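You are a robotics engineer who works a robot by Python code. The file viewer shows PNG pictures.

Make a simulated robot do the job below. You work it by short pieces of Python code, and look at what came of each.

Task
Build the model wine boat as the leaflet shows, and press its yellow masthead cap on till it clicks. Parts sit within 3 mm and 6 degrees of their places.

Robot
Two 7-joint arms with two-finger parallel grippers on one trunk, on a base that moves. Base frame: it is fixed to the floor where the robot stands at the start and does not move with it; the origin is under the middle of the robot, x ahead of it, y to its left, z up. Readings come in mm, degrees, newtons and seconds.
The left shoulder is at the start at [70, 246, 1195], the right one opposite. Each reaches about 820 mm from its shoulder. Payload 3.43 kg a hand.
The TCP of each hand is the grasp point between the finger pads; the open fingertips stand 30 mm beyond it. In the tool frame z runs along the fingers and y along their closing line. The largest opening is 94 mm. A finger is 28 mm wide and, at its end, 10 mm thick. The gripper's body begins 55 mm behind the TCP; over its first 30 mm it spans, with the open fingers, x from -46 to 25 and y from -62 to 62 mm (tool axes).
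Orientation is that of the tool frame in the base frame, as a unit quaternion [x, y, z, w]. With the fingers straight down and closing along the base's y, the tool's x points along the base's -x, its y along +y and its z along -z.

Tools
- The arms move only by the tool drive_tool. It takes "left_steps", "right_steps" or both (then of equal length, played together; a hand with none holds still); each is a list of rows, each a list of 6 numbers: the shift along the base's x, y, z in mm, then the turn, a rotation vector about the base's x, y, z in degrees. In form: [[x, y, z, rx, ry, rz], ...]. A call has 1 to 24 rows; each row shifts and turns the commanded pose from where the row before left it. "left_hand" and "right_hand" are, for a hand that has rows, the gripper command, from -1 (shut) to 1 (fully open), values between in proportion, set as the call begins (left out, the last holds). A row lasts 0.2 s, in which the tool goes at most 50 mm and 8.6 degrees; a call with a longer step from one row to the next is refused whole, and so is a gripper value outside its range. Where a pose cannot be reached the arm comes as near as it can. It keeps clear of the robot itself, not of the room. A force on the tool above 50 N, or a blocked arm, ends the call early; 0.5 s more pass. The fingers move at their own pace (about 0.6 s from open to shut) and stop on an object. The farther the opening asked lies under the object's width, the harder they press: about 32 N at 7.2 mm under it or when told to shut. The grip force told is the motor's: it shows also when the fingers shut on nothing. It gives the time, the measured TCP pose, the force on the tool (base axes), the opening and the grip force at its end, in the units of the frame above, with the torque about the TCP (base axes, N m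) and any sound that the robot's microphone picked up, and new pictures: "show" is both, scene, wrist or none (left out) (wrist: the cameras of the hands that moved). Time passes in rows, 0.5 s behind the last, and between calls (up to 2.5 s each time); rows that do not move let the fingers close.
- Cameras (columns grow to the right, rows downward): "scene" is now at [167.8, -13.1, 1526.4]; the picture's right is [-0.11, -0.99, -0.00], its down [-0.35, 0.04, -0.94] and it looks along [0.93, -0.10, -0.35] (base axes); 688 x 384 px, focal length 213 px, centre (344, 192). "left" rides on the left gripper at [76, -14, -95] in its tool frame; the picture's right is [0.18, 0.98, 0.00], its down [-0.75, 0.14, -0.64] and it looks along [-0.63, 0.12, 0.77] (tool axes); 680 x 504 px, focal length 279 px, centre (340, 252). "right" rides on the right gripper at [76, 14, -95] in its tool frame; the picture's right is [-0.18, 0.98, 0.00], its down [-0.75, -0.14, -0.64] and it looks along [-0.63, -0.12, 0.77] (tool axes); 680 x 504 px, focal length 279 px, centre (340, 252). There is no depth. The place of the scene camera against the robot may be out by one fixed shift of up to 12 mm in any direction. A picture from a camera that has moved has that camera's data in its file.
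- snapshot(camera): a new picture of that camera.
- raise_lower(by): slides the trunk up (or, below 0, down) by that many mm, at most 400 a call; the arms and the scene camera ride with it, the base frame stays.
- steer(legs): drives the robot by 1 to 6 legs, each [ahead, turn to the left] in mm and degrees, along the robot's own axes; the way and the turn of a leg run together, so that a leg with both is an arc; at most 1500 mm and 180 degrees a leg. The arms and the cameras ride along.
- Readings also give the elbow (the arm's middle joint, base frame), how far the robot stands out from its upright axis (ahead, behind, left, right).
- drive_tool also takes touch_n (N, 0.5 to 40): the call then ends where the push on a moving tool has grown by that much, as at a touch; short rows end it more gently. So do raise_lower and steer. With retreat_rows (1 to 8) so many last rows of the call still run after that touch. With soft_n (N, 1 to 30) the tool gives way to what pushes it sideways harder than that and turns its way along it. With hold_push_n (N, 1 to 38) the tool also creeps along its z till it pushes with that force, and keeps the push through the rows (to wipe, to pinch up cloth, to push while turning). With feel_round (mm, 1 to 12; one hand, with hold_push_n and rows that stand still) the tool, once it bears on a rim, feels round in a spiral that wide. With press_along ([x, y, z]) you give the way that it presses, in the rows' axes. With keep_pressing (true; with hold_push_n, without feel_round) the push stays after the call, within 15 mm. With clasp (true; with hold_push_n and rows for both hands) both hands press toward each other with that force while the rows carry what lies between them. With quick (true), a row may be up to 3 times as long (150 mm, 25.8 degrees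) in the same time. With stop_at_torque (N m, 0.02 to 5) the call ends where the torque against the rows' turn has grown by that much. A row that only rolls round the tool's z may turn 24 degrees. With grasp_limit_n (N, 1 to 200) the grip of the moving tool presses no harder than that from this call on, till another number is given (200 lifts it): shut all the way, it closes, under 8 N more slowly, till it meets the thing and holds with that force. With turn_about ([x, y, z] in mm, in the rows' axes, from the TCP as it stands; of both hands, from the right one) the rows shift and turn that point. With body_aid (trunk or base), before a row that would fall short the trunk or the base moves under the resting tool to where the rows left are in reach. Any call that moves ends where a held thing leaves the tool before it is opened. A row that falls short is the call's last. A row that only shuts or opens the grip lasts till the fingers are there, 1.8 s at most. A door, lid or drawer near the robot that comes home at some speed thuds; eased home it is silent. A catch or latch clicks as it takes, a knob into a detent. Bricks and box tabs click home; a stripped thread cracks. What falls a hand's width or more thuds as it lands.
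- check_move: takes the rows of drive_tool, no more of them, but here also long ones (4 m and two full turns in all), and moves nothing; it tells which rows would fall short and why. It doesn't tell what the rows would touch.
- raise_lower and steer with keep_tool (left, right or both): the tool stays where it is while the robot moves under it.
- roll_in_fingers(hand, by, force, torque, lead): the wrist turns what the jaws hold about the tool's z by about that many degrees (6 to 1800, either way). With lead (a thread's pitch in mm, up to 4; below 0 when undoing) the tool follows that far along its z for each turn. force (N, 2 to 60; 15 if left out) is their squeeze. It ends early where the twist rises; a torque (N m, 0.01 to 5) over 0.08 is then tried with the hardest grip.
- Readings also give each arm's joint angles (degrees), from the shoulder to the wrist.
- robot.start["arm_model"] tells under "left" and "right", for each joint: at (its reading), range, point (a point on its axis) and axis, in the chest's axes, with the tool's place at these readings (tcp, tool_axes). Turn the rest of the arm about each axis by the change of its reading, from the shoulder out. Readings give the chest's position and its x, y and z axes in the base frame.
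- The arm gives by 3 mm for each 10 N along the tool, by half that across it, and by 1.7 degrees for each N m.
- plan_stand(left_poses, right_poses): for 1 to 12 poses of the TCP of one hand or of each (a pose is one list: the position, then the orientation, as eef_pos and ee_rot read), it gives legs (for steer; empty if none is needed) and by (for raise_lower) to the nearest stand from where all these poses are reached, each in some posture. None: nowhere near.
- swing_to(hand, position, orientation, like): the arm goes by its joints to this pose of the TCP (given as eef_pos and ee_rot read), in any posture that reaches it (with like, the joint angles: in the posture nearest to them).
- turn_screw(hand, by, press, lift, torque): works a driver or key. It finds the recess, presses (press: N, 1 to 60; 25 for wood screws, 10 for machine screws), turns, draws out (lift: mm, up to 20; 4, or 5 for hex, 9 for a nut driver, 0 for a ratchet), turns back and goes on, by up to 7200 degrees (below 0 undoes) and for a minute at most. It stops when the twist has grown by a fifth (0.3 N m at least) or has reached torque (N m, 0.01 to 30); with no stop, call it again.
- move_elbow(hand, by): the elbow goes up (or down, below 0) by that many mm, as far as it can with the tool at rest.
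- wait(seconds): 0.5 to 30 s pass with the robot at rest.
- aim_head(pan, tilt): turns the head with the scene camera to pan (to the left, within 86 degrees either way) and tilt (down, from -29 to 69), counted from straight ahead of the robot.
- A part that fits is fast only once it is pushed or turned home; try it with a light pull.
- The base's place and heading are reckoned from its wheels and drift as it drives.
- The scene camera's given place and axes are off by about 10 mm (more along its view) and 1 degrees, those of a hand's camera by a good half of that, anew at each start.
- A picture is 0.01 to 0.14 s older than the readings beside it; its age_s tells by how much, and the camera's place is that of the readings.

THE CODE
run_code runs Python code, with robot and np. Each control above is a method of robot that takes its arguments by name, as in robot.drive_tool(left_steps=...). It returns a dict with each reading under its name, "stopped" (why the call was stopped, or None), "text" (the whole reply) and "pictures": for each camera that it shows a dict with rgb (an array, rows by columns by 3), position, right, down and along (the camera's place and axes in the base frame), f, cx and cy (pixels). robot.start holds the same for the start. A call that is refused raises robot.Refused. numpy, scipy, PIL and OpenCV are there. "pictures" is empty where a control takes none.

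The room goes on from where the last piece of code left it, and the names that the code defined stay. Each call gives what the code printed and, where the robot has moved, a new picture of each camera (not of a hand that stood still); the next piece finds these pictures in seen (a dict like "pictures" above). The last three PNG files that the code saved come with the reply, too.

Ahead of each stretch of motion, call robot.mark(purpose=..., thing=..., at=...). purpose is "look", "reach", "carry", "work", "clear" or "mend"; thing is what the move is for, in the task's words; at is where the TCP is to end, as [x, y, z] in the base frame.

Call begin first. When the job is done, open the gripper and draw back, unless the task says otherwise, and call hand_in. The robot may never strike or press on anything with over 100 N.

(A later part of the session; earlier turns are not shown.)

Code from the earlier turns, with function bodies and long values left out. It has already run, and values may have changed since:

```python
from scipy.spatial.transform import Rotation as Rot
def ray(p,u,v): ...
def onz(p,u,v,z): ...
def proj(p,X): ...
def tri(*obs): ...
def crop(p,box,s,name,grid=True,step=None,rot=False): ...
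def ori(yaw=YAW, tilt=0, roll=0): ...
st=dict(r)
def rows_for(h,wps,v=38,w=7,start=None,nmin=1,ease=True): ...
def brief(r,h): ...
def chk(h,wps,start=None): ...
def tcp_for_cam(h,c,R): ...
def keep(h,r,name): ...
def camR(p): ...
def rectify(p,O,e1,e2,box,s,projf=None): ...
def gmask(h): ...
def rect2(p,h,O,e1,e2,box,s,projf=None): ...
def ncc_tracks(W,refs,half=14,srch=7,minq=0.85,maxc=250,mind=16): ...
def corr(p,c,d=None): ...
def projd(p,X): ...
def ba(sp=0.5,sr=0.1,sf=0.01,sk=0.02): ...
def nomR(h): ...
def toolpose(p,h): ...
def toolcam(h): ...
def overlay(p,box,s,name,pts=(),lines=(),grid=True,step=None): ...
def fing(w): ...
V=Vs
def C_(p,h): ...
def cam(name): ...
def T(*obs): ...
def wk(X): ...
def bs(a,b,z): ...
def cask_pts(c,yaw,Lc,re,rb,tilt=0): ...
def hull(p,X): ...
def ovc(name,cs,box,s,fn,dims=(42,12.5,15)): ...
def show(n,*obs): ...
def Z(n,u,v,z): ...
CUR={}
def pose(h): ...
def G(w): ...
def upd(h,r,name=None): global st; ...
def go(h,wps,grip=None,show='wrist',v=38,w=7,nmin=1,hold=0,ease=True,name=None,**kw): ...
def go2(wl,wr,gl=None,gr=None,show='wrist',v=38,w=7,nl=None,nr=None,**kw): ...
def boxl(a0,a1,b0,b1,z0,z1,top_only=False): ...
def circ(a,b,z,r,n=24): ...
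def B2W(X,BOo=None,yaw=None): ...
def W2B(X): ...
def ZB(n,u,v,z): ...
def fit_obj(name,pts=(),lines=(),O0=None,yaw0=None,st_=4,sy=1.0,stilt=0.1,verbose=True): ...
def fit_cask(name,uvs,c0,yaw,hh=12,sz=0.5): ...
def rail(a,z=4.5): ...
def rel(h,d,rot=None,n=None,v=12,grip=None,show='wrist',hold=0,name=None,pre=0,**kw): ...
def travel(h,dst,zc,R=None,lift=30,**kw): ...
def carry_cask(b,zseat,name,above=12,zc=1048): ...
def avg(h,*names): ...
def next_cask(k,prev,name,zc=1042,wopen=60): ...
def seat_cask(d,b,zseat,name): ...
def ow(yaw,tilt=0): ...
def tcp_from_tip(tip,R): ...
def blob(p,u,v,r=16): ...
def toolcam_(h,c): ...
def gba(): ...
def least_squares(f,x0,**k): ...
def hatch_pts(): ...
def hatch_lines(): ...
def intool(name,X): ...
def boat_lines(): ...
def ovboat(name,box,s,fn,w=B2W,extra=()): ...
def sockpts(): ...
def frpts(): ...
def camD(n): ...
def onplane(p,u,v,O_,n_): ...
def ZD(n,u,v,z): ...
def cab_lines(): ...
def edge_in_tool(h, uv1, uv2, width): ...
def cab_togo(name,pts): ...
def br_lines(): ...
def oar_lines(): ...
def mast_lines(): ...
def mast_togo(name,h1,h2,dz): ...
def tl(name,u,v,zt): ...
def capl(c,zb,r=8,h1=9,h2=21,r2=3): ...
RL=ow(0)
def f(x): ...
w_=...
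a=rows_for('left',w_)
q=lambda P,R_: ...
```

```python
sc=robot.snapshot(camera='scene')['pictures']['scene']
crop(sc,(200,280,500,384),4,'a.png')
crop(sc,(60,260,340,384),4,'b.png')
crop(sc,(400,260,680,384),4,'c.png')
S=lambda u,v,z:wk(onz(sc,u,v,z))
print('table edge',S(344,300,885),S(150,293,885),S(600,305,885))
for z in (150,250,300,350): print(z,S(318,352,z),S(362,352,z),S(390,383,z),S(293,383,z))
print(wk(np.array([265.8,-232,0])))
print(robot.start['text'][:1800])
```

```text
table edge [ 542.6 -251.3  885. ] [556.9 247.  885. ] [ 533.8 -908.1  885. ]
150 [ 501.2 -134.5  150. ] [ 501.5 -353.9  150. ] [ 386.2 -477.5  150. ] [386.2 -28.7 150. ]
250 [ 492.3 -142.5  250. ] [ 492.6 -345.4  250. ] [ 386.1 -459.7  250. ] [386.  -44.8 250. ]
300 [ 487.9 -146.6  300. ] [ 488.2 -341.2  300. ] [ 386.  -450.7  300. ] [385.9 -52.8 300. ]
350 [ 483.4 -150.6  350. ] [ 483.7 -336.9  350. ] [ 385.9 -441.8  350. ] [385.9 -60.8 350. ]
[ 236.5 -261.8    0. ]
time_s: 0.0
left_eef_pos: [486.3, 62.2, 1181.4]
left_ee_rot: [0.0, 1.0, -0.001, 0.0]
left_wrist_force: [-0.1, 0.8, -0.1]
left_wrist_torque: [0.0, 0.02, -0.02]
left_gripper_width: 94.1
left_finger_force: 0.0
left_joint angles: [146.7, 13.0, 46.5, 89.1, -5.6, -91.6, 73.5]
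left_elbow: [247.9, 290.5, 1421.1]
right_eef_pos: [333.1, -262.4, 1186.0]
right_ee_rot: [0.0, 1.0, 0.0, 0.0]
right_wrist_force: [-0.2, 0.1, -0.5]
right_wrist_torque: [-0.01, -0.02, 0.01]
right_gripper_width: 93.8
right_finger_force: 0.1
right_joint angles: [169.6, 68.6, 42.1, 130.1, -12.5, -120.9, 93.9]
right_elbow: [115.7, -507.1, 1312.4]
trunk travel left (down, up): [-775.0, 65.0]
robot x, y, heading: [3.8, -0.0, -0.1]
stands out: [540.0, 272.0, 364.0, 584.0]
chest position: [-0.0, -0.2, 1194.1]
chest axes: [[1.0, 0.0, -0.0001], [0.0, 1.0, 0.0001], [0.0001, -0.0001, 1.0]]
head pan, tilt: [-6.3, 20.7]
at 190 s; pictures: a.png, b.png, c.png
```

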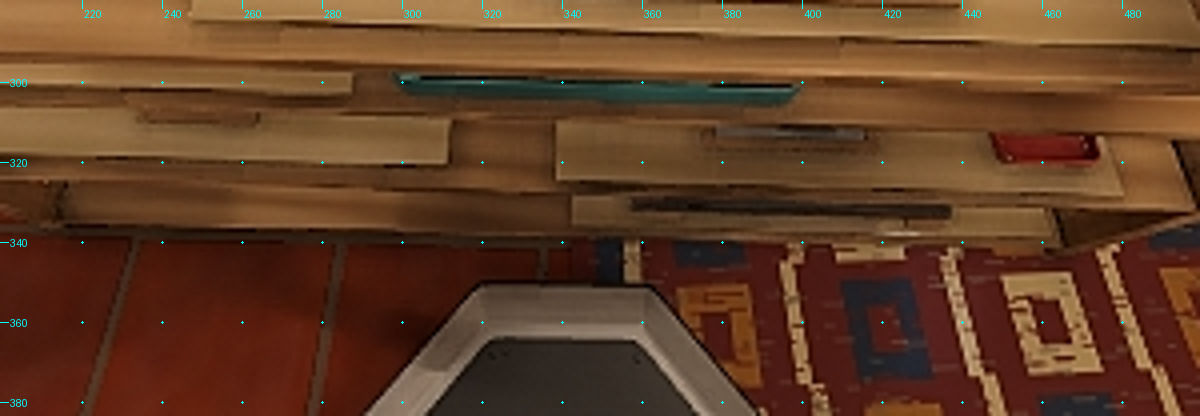

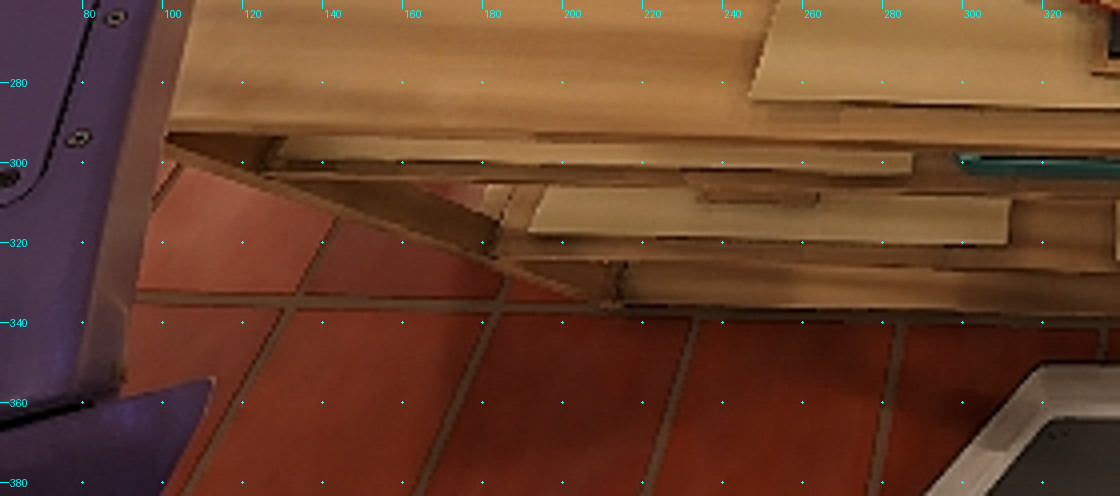

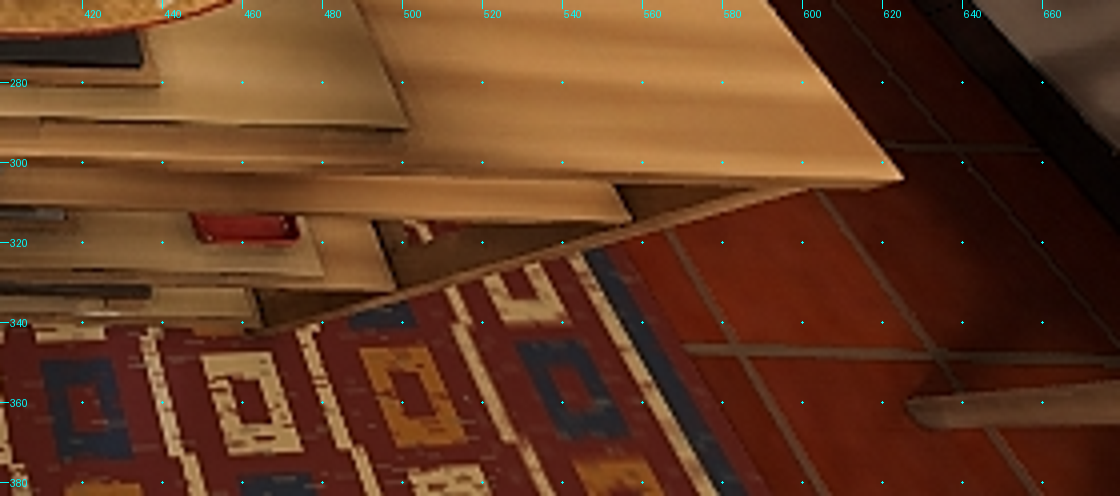

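```python
print('floor edge',S(344,339,0),'top edge',S(344,296,885))
C0=np.array([265.8,-232.0,0])
def inv_turn(P,ang): return C0+Rot.from_euler('z',-ang,degrees=True).apply(P-C0)
for ang in (-6,-8,-10):
    for b in (-455,-480):
        w2=[(bs(803,-112,975),RL),(bs(790,-150,1080),RL),(bs(720,-260,1190),RL),(inv_turn(bs(645,b+8,1200),ang),RL),(inv_turn(bs(640.2,b,1176),ang),RL),(inv_turn(bs(640.2,b,1145),ang),RL)]
        t=robot.check_move(left_steps=rows_for('left',w2))['text']
        print(ang,b,t[:150])
P1=bs(735,-225,1185);print(wk(inv_turn(P1,10)))
```

```text
floor edge [ 574.6 -266.6    0. ] top edge [ 552.1 -251.3  885. ]
-6 -455 every row is in reach
-6 -480 every row is in reach
-8 -455 every row is in reach
-8 -480 every row is in reach
-10 -455 every row is in reach
-10 -480 every row is in reach
[ 733.8 -312.1 1185. ]
at 190 s; pictures: scene
```

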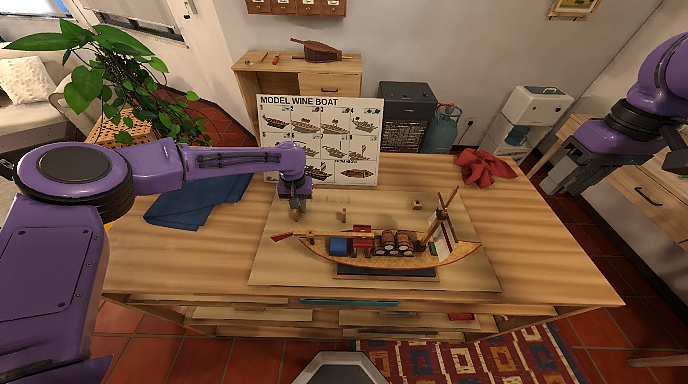

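```python
robot.mark(purpose='carry',thing='yellow masthead cap',at=bs(640.2,-455.2,1176).tolist())
wps=[(bs(803,-112,975),RL),(bs(785,-145,1080),ow(2)),(bs(690,-290,1190),ow(8))]
chk('left',wps)
r=go('left',wps,name='y6')
if r['stopped'] is None and r['left_gripper_width']>10:
    r=robot.steer(legs=[[0,-8]]);upd('left',r,'y7');print([l for l in r['text'].split('\n') if l.startswith(('robot x','stands'))])
    crop(V['y7'][0],(0,0,400,300),2.5,'a.png')
    crop(V['y7'][0],(305,170,370,235),14,'b.png',step=5)
```

```text
every row is in reach
y6 t=193.7 wk [ 688.6 -290.8 1187.6] rep-cam [ 1.7 -1.2 -0.1] zax [-0.3, -0.2] yaw 14.53 F [ 0.2 -1.   0.3] T [-0.02, 0.03, 0.04] w 13.6 gf 31.5 stop None
y7 t=195.1 wk [ 681.6 -356.7 1188.1] rep-cam [ 0.1 -0.   0.1] zax [-0.29, -0.05] yaw 6.38 F [-0.6 -0.2 -0.4] T [-0.01, -0.02, 0.03] w 13.6 gf 32.1 stop None
['robot x, y, heading: [266.1, -236.6, -1.3]', 'stands out: [510.0, 272.0, 333.0, 572.0]']
at 195 s; pictures: scene, right, left, a.png, b.png
```

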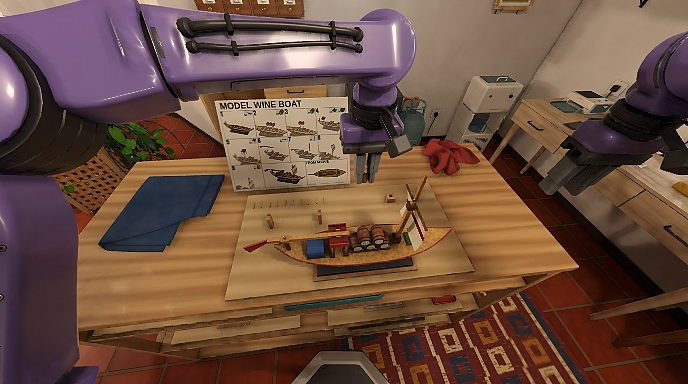

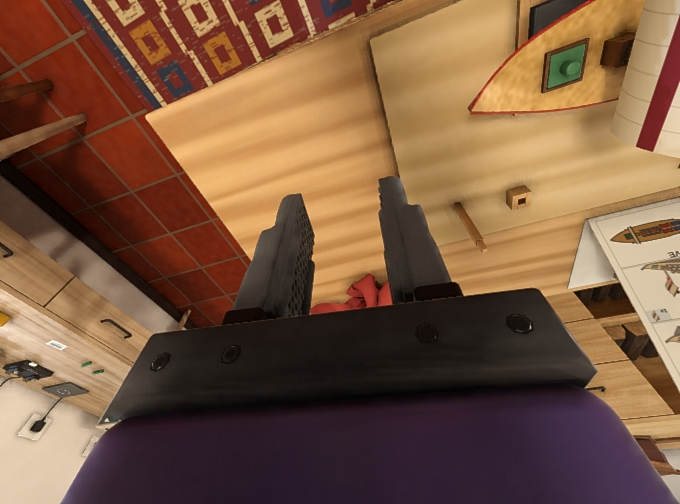

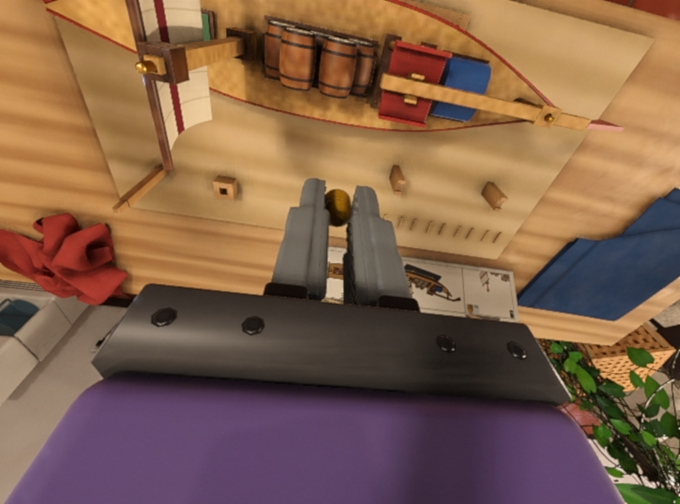

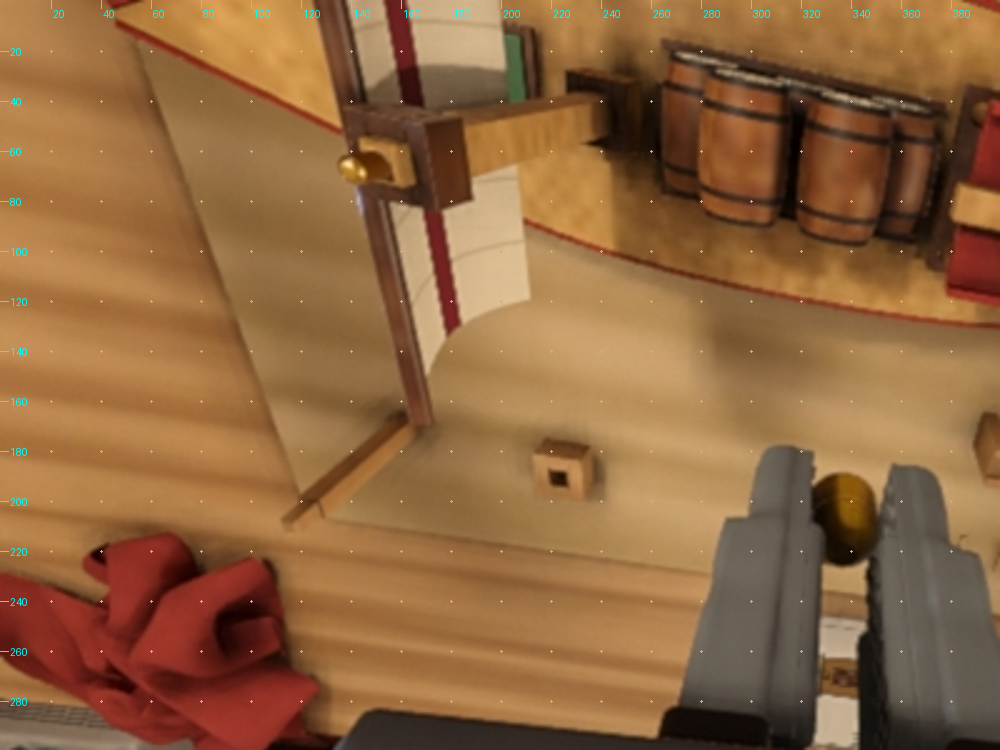

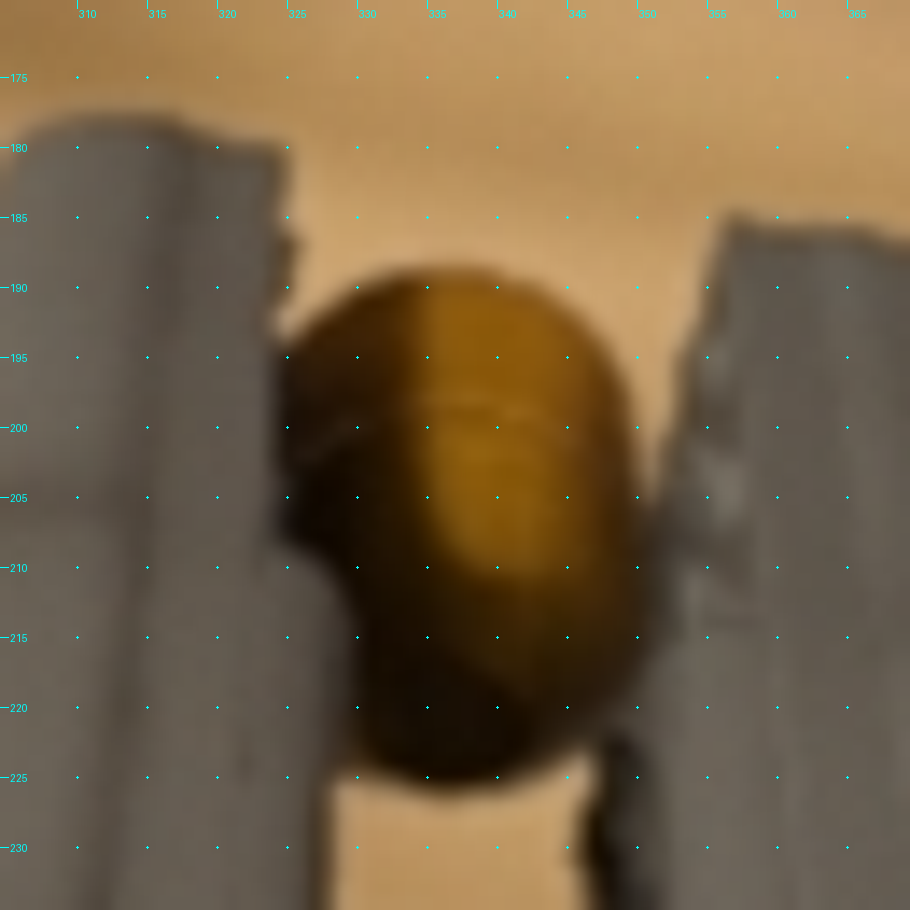

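```python
crop(V['y7'][0],(125,35,195,95),13,'a.png',step=5)
for z in (1128,1130,1132): print(z,Z('y7',139.8,66.5,z))
# cap in tool
def f(x):
    xx,yy,zb=x;res=[]
    for uv in [(336.5,188.5),(330,190.4),(325.3,193.8),(343.5,190.3),(347.3,194),(349.5,199.5)]:
        X=tl('y7',*uv,zb);res.append((np.hypot(X[0]-xx,X[1]-yy)-8.05)/0.2)
    for uv in [(337,198.3),(327,201.5),(344.5,200.3),(350.5,210)]:
        X=tl('y7',*uv,zb-10.1);res.append((np.hypot(X[0]-xx,X[1]-yy)-8.05)/0.3)
    X=tl('y7',336.3,221,zb-17.7);res+=[(X[0]-xx)/0.4,(X[1]-yy)/0.4]
    return np.r_[res,(zb-33.3)/1]
def tl(name,u,v,zt):
    p=cam(name);t,Rr=toolpose(V[name][0],V[name][1])
    n=Rr.apply([0,0,1]);P0=t+n*zt
    X=onz(p,u,v,P0[2]);o=np.array(p['position']);d=X-o;X=o+d*((P0-o)@n)/(d@n)
    return Rr.inv().apply(X-t)
s=least_squares(f,[0,0,33.]);print(s.x,np.round(s.fun,1));CAPT=s.x
crop(V['y6'][0],(0,0,200,150),5,'b.png')
```

```text
1128 [ 638.8 -458.6 1128. ]
1130 [ 638.4 -457.5 1130. ]
1132 [ 638.  -456.3 1132. ]
[-0.6 -0.1 34.1] [ 1.5 -0.9 -1.8  1.4 -0.5 -2.4  0.7 -0.8  1.  -1.2 -0.3  0.7  0.8]
at 195 s; pictures: a.png, b.png
```

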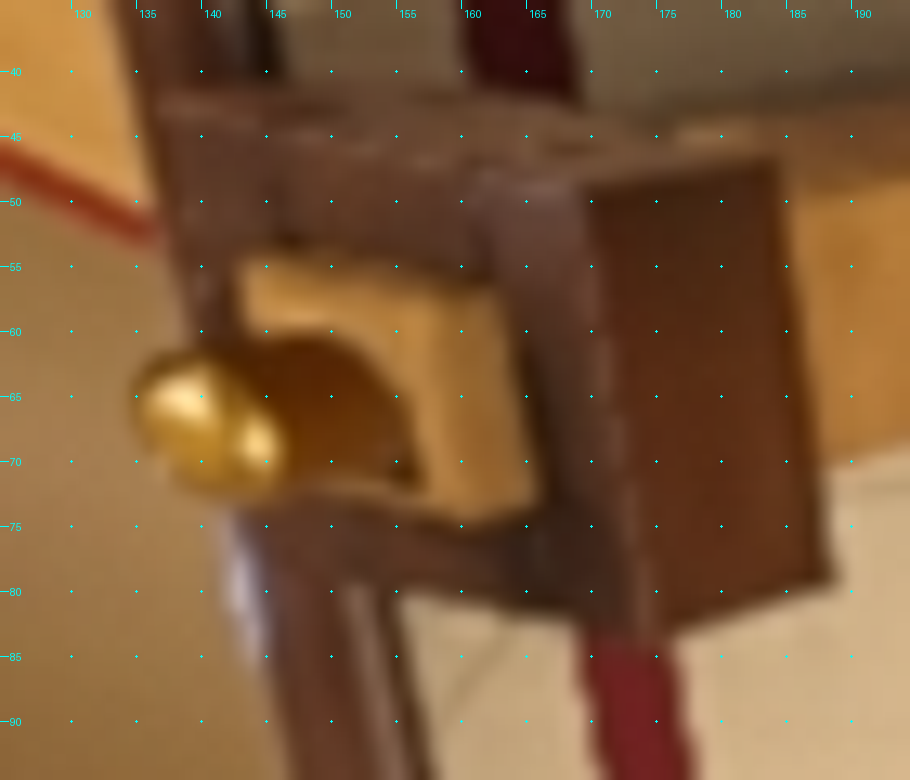

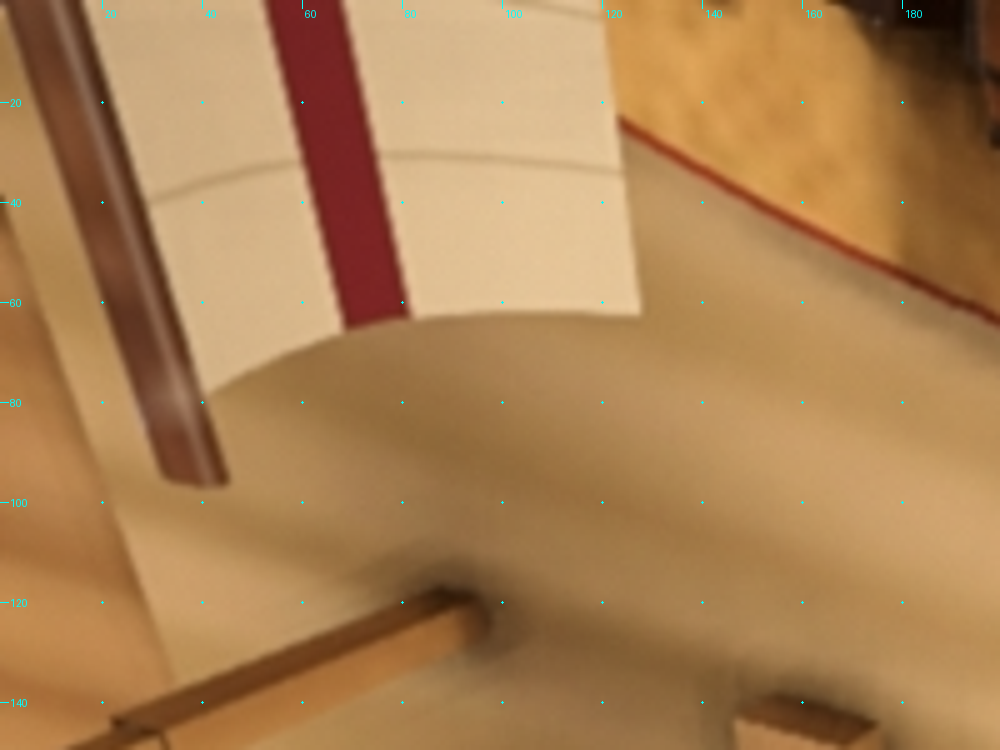

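```python
RL2=ow(-0.5)
wps=[(bs(645,-440,1188),RL2),(bs(638.2,-457,1185),RL2)]
chk('left',wps)
r=go('left',wps,v=30,name='y8')
crop(V['y8'][0],(305,140,370,230),10,'a.png',step=5)
```

```text
every row is in reach
y8 t=196.7 wk [ 636.2 -454.7 1184.1] rep-cam [ 0.8 -1.1 -0.5] zax [0.06, -0.1] yaw 6.33 F [ 0.2  0.6 -0.4] T [-0.02, 0.05, 0.04] w 13.6 gf 32.5 stop None
at 197 s; pictures: scene, left, a.png
```

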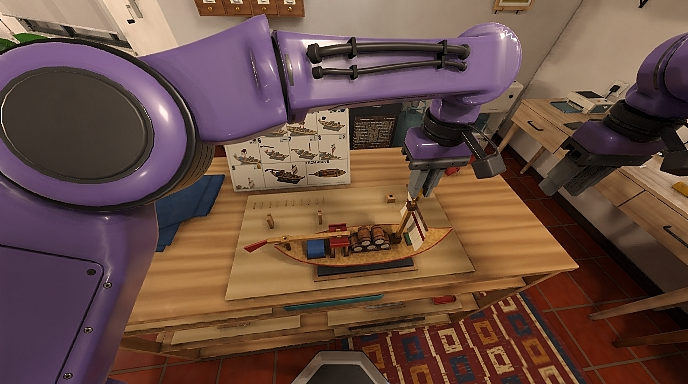

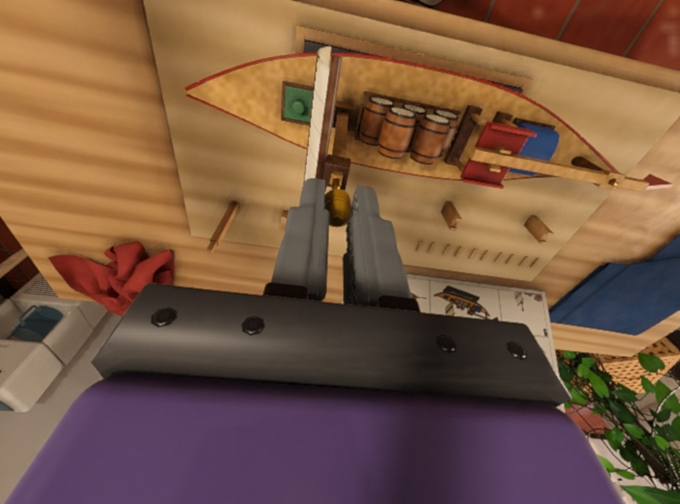

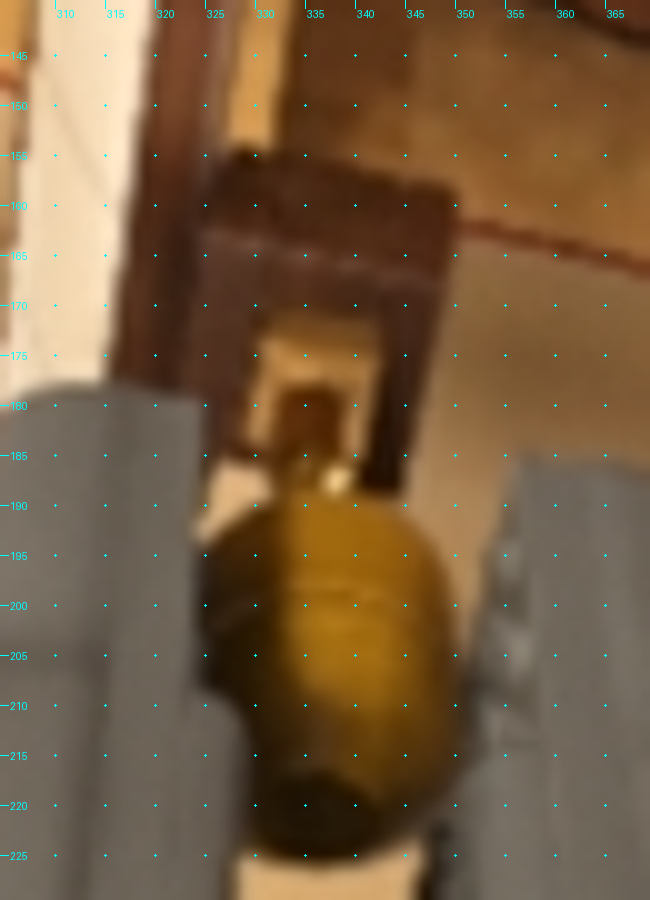

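```python
crop(V['y8'][0],(318,152,358,198),20,'a.png',step=5)
Bl=show('ball',('y7',140.5,67.3),('y8',335.3,187.8))
n1=show('sleeve near -b',('y7',137,42.5),('y8',324.7,162.5))
n2=show('sleeve near +b',('y7',169.5,49),('y8',349.3,167.5))
f2=show('sleeve far +b',('y7',174.5,84),('y8',344.7,189))
bb=show('sleeve bottom near +b',('y7',184.3,46.5),('y8',350.3,158.3))
for X in (Bl,n1,n2,f2,bb): print(np.round(intool('y8',X),1))
for z in (1128.5,1130,1131.5):
    zt=CUR['left'][0][2]-z
    print(z,np.round(tl('y8',335.3,187.8,zt),1),'sleeve ctr',np.round((tl('y8',324.7,162.5,zt+14)+tl('y8',344.7,189,zt+14))/2,1),'side',np.linalg.norm(tl('y8',324.7,162.5,zt+14)-tl('y8',349.3,167.5,zt+14)))
```

```text
ball [ 637.7 -455.4 1132.7] [0.5, 0.5]
sleeve near -b [ 630.5 -463.4 1116.1] [0.7, 0.7]
sleeve near +b [ 630.5 -447.9 1117.3] [0.5, 0.5]
sleeve far +b [ 645.5 -448.2 1117.7] [0.7, 0.7]
sleeve bottom near +b [ 630.4 -446.7 1102.6] [0.5, 0.5]
[-1.4 -0.6 51.4]
[ 5.8 -8.6 67.9]
[ 5.8  6.9 66.8]
[-9.2  6.7 66.3]
[ 6.   8.1 81.4]
1128.5 [-3.  -0.1 55.6] sleeve ctr [-2.1 -0.5 69.6] side 15.768505904486947
1130 [-2.3 -0.2 54.1] sleeve ctr [-1.4 -0.6 68.1] side 15.628397264416565
1131.5 [-1.5 -0.4 52.6] sleeve ctr [-0.7 -0.7 66.6] side 15.48828862434625
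at 197 s; pictures: a.png
```

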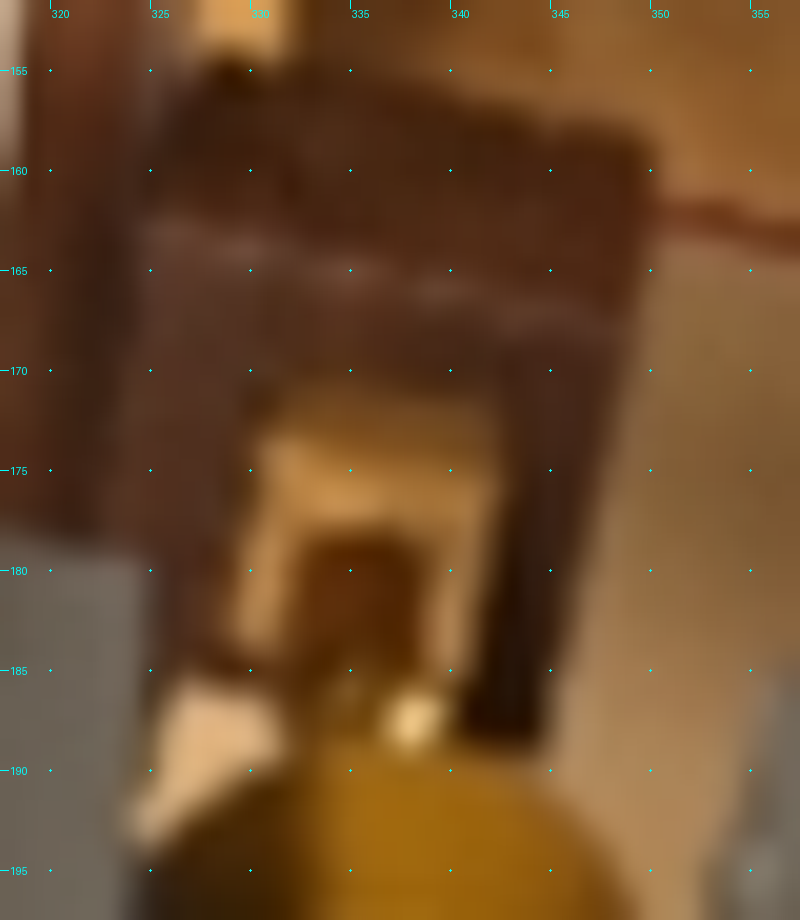

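```python
r=rel('left',[[1.2,-0.6,-4],[0,0,-8]],v=4,touch_n=3,name='y9')
crop(V['y9'][0],(318,152,358,198),20,'a.png',step=5)
```

```text
y9 t=198.0 wk [ 638.  -456.3 1172.8] rep-cam [ 1.2 -0.4 -0.6] zax [0.03, -0.16] yaw 6.38 F [ 0.6 -0.5 -0.2] T [-0.01, 0.0, -0.01] w 13.6 gf 31.8 stop None
at 198 s; pictures: scene, left, a.png
```

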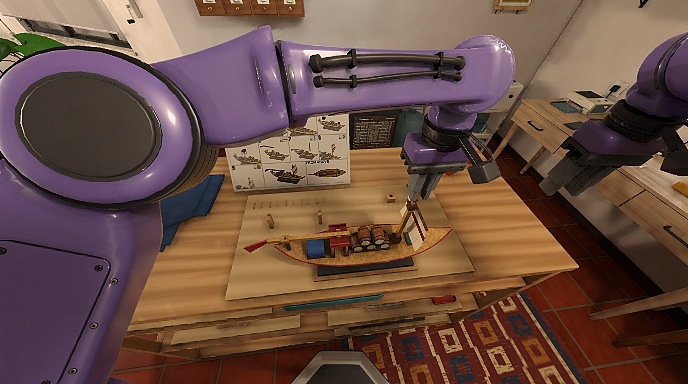

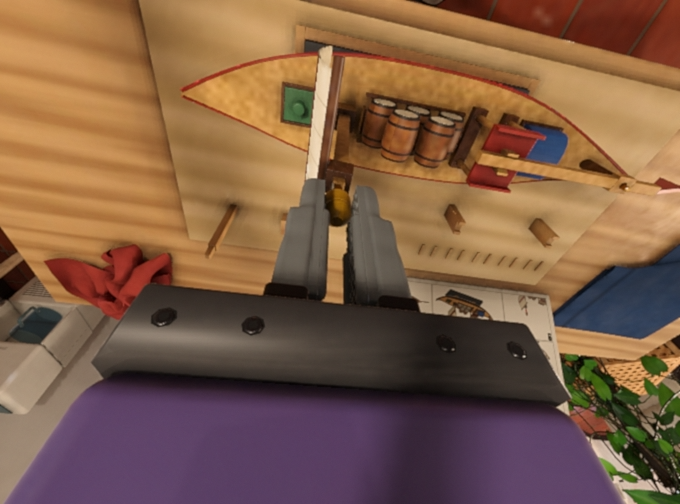

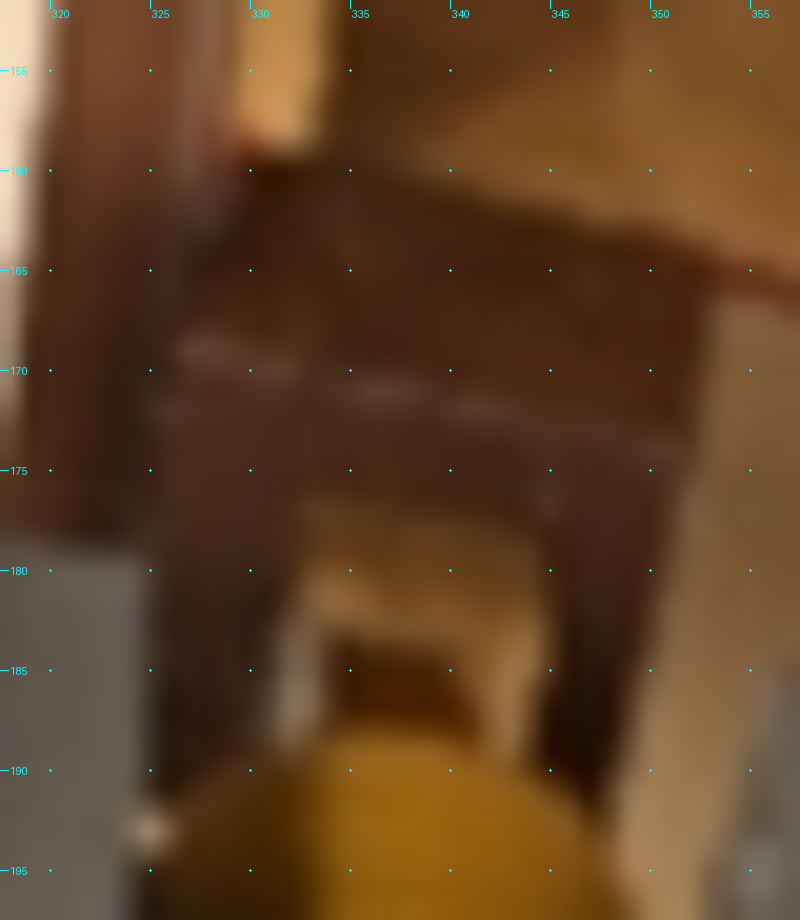

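```python
for zs_ in (1116,1117,1118):
    zt=CUR['left'][0][2]-zs_
    a1,a2=tl('y9',326.2,168.7,zt),tl('y9',352.2,174,zt)
    b1,b2=tl('y8',324.7,162.5,zt+11.3),tl('y8',349.3,167.5,zt+11.3)
    print(zs_,np.round(a1,1),np.round(a2,1),'shift since y8',np.round((a1+a2-b1-b2)/2,2),'pin base near',np.round(tl('y9',337.4,183.4,zt-5),1),np.round(tl('y8',335.3,177.7,zt+6.3),1))
```

```text
1116 [ 7.6 -7.3 56.8] [ 6.9  8.4 56.8] shift since y8 [  1.1   1.1 -11.3] pin base near [ 1.9  0.3 51.8] [-0.1 -0.6 63.1]
1117 [ 8.  -7.3 55.8] [ 7.3  8.3 55.8] shift since y8 [  1.2   1.1 -11.3] pin base near [ 2.4  0.2 50.8] [ 0.4 -0.7 62.1]
1118 [ 8.4 -7.3 54.8] [ 7.8  8.1 54.8] shift since y8 [  1.2   1.1 -11.3] pin base near [ 2.9  0.2 49.8] [ 0.9 -0.8 61.1]
at 198 s; pictures: none, as the robot has not moved
```

```python
robot.mark(purpose='work',thing='yellow masthead cap',at=bs(637.7,-456,1156).tolist())
r=rel('left',[[-0.3,0.2,-1.5],[0,0,-16.5]],v=1.5,touch_n=4,name='y10')
crop(V['y10'][0],(310,150,365,230),12,'a.png',step=5)
```

```text
y10 t=200.9 wk [ 637.  -456.8 1157.3] rep-cam [ 1.1  1.4 -1. ] zax [0.09, -0.17] yaw 6.36 F [-0.1 -0.1  3.3] T [0.02, 0.02, -0.01] w 13.6 gf 32.1 stop None
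at 201 s; pictures: scene, left, a.png
```

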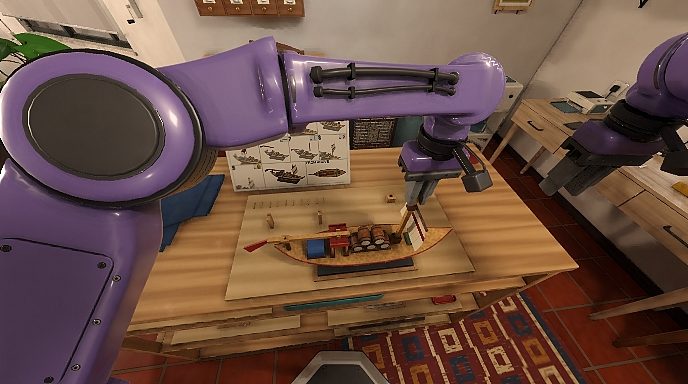

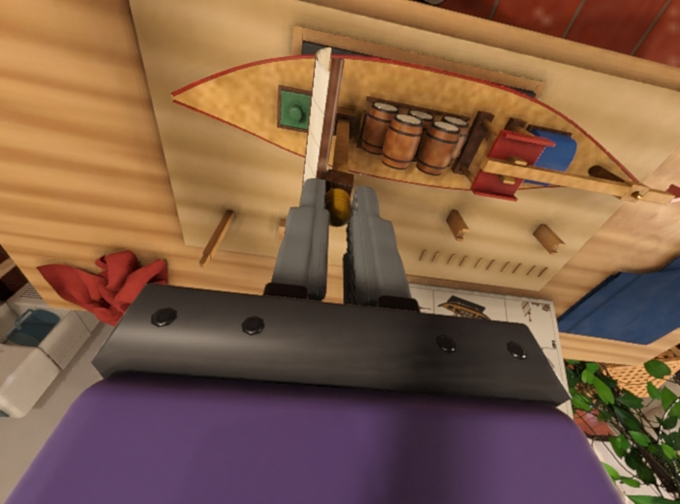

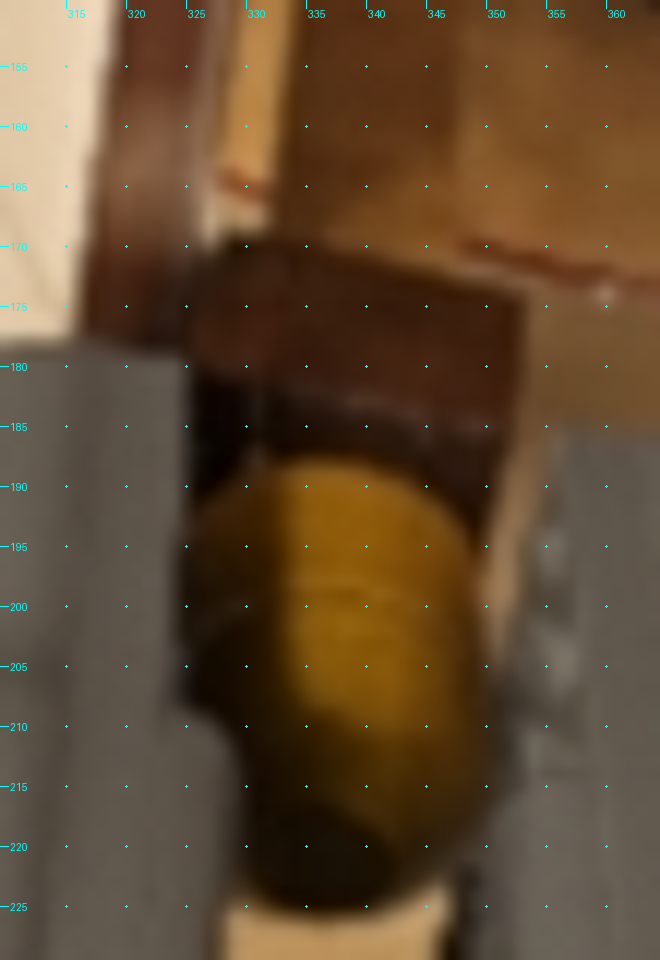

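```python
crop(V['y10'][0],(322,100,372,160),16,'a.png',step=5)
crop(V['y8'][0],(322,92,372,152),16,'b.png',step=5)
crop(V['y7'][0],(215,15,275,75),15,'c.png',step=5)
print(st['text'])
```

```text
time_s: 200.9
left_eef_pos: [687.5, -376.6, 1156.3]
left_ee_rot: [-0.055, 0.998, -0.001, 0.002]
left_wrist_force: [-0.1, -0.1, 3.3]
left_wrist_torque: [0.02, 0.02, -0.01]
left_gripper_width: 13.6
left_finger_force: 32.1
left_joint angles: [132.4, -14.2, 66.7, 66.8, -8.6, -98.6, 105.6]
left_elbow: [549.0, -95.1, 1368.7]
right_eef_pos: [677.6, -641.9, 1199.7]
right_ee_rot: [0.014, 1.0, 0.001, 0.002]
right_wrist_force: [0.1, 0.2, -0.4]
right_wrist_torque: [0.04, 0.0, 0.0]
right_gripper_width: 37.8
right_finger_force: 0.0
right_joint angles: [155.3, 77.1, 48.5, 103.7, -17.9, -139.2, 78.6]
right_elbow: [376.2, -763.7, 1262.6]
left joints allow a turn about the tool's z of: [330.0, -20.0]
trunk travel left (down, up): [-773.0, 67.0]
robot x, y, heading: [266.0, -236.6, -1.3]
stands out: [479.0, 272.0, 333.0, 571.0]
chest position: [266.2, -215.4, 1194.0]
chest axes: [[0.9997, -0.0229, 0.0002], [0.0229, 0.9996, -0.0172], [0.0001, 0.0172, 0.9999]]
head pan, tilt: [0.0, 48.0]
at 201 s; pictures: a.png, b.png, c.png
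```

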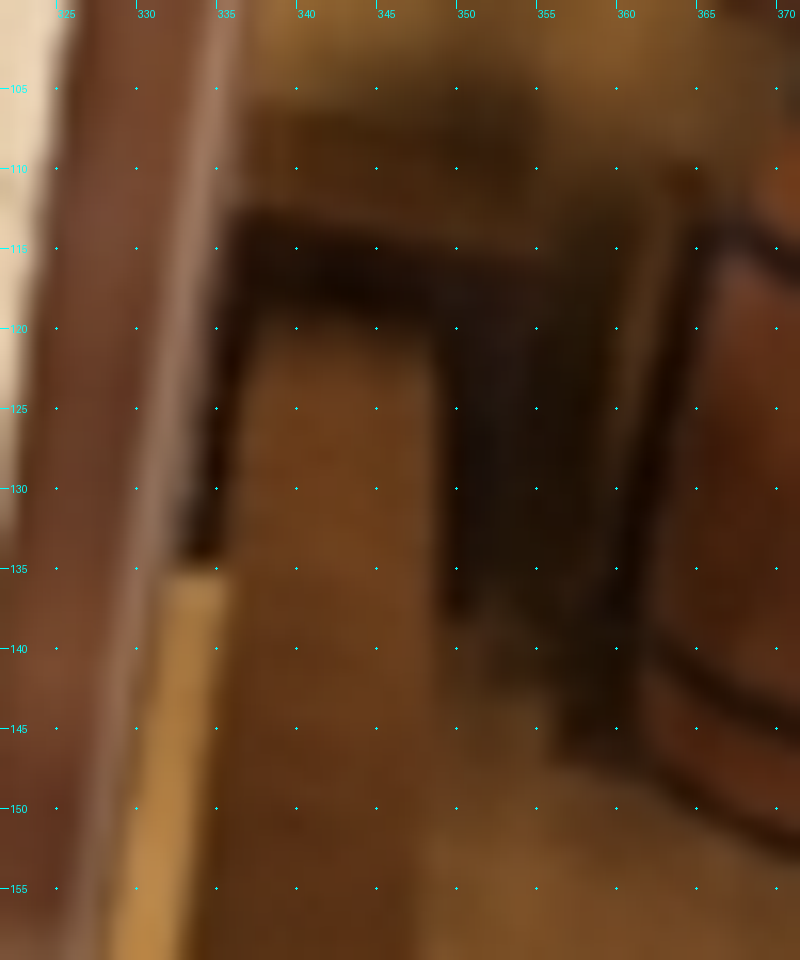

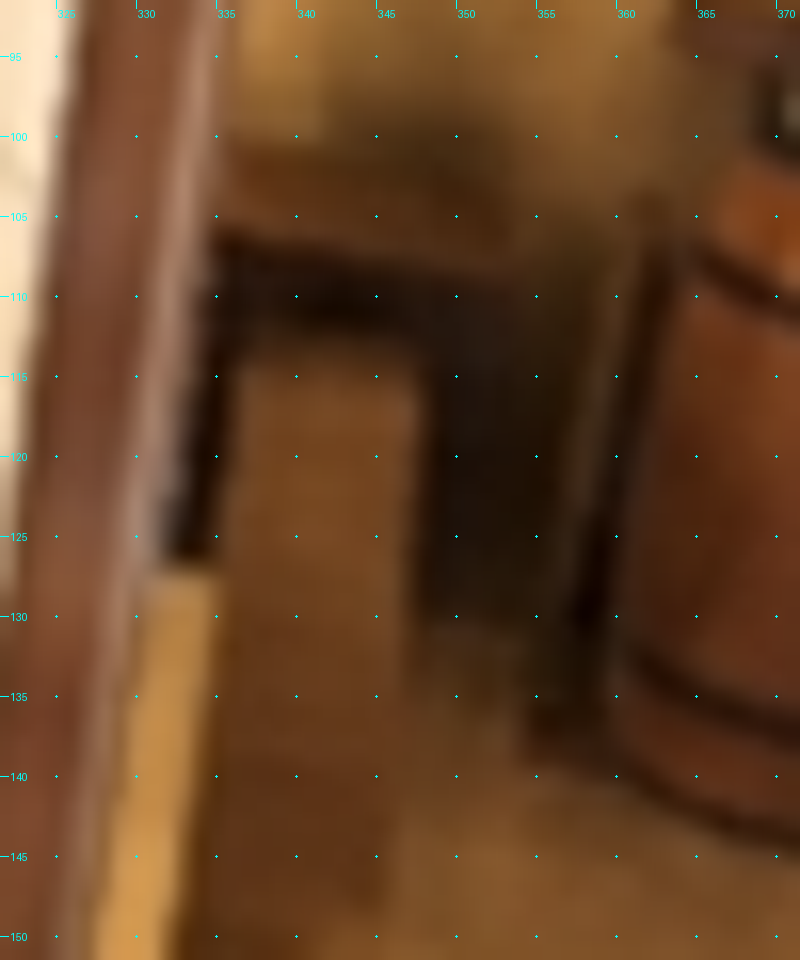

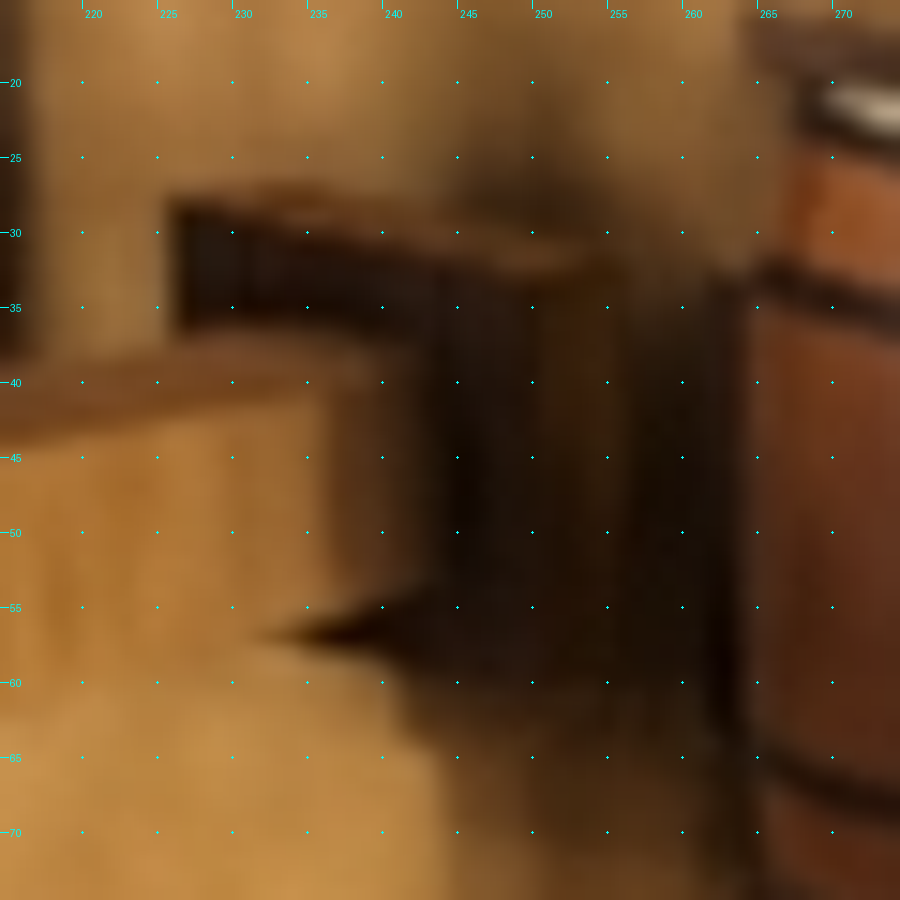

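```python
print('mast at socket',Z('y10',337.5,119.5,983),Z('y10',349,121.5,983),' socket near edge',Z('y10',337,112.5,983),Z('y10',355,116,983),'far edge',Z('y10',333,135,983))
print('mast at socket',Z('y8',336.3,113,983),Z('y8',347.8,114.8,983),' socket near edge',Z('y8',336,106,983),Z('y8',353,108.7,983),'far edge',Z('y8',332,127,983))
t,Rr=CUR['left'];print('cap',wk(t+Rr.apply([-0.4,-0.1,34])))
```

```text
mast at socket [ 633.1 -457.1  983. ] [ 633.1 -446.4  983. ]  socket near edge [ 627.3 -458.5  983. ] [ 627.6 -441.9  983. ] far edge [ 647.4 -459.2  983. ]
mast at socket [ 633.6 -455.8  983. ] [ 633.4 -444.3  983. ]  socket near edge [ 627.4 -457.1  983. ] [ 627.1 -440.2  983. ] far edge [ 647.4 -458.1  983. ]
cap [ 637.4 -457.  1123.3]
at 201 s; pictures: none, as the robot has not moved
```

```python
rows=[list(map(float,np.r_[bs(0,1.8,0),0,0,0]))]*3+[[0,0,-1.0,0,0,0]]*8
r=robot.drive_tool(left_steps=rows,touch_n=17,show='wrist');upd('left',r,'y11')
crop(V['y11'][0],(310,100,375,230),8,'a.png',step=10)
```

```text
y11 t=203.5 wk [ 636.7 -451.1 1152.8] rep-cam [0.4 1.3 0.1] zax [0.19, -0.27] yaw 6.48 F [-0.6 -0.2 15.2] T [0.01, 0.0, -0.03] w 14.0 gf 31.7 stop None
    heard: snap
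at 204 s; pictures: scene, left, a.png
```

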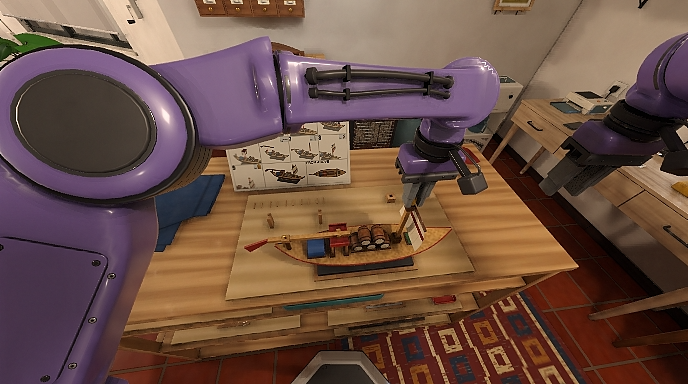

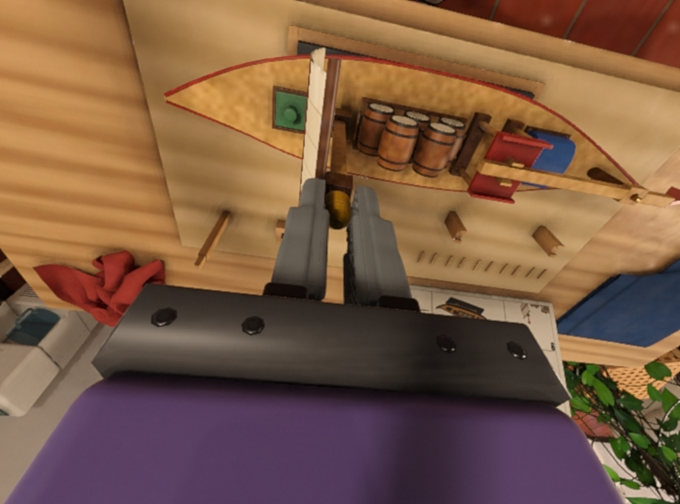

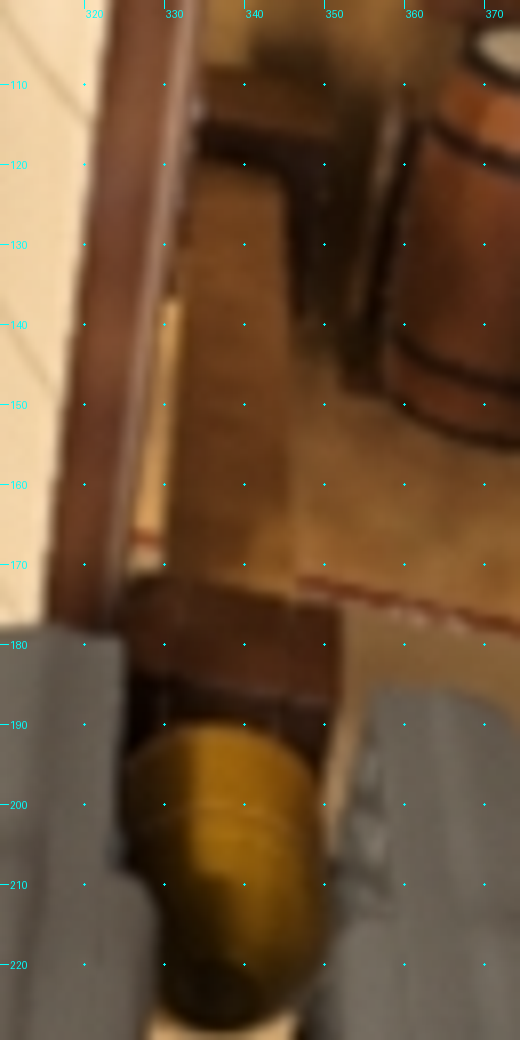

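```python
r=rel('left',[0.3,0,8.5],v=2.2,touch_n=22,name='y12')
crop(V['y12'][0],(310,100,375,230),8,'a.png',step=10)
A_=np.asarray(V['y11'][0]['rgb']);B_=np.asarray(V['y12'][0]['rgb'])
crop(np.hstack([A_[160:235,315:365],B_[160:235,315:365]]),(0,0,100,75),11,'b.png',step=5)
```

```text
y12 t=204.7 wk [ 637.7 -451.4 1155. ] rep-cam [ 1.7  0.6 -0.6] zax [-0.04, -0.12] yaw 6.35 F [-0.3  0.4  0.3] T [0.0, 0.04, 0.0] w 14.0 gf 32.1 stop None
at 205 s; pictures: scene, a.png, b.png
```

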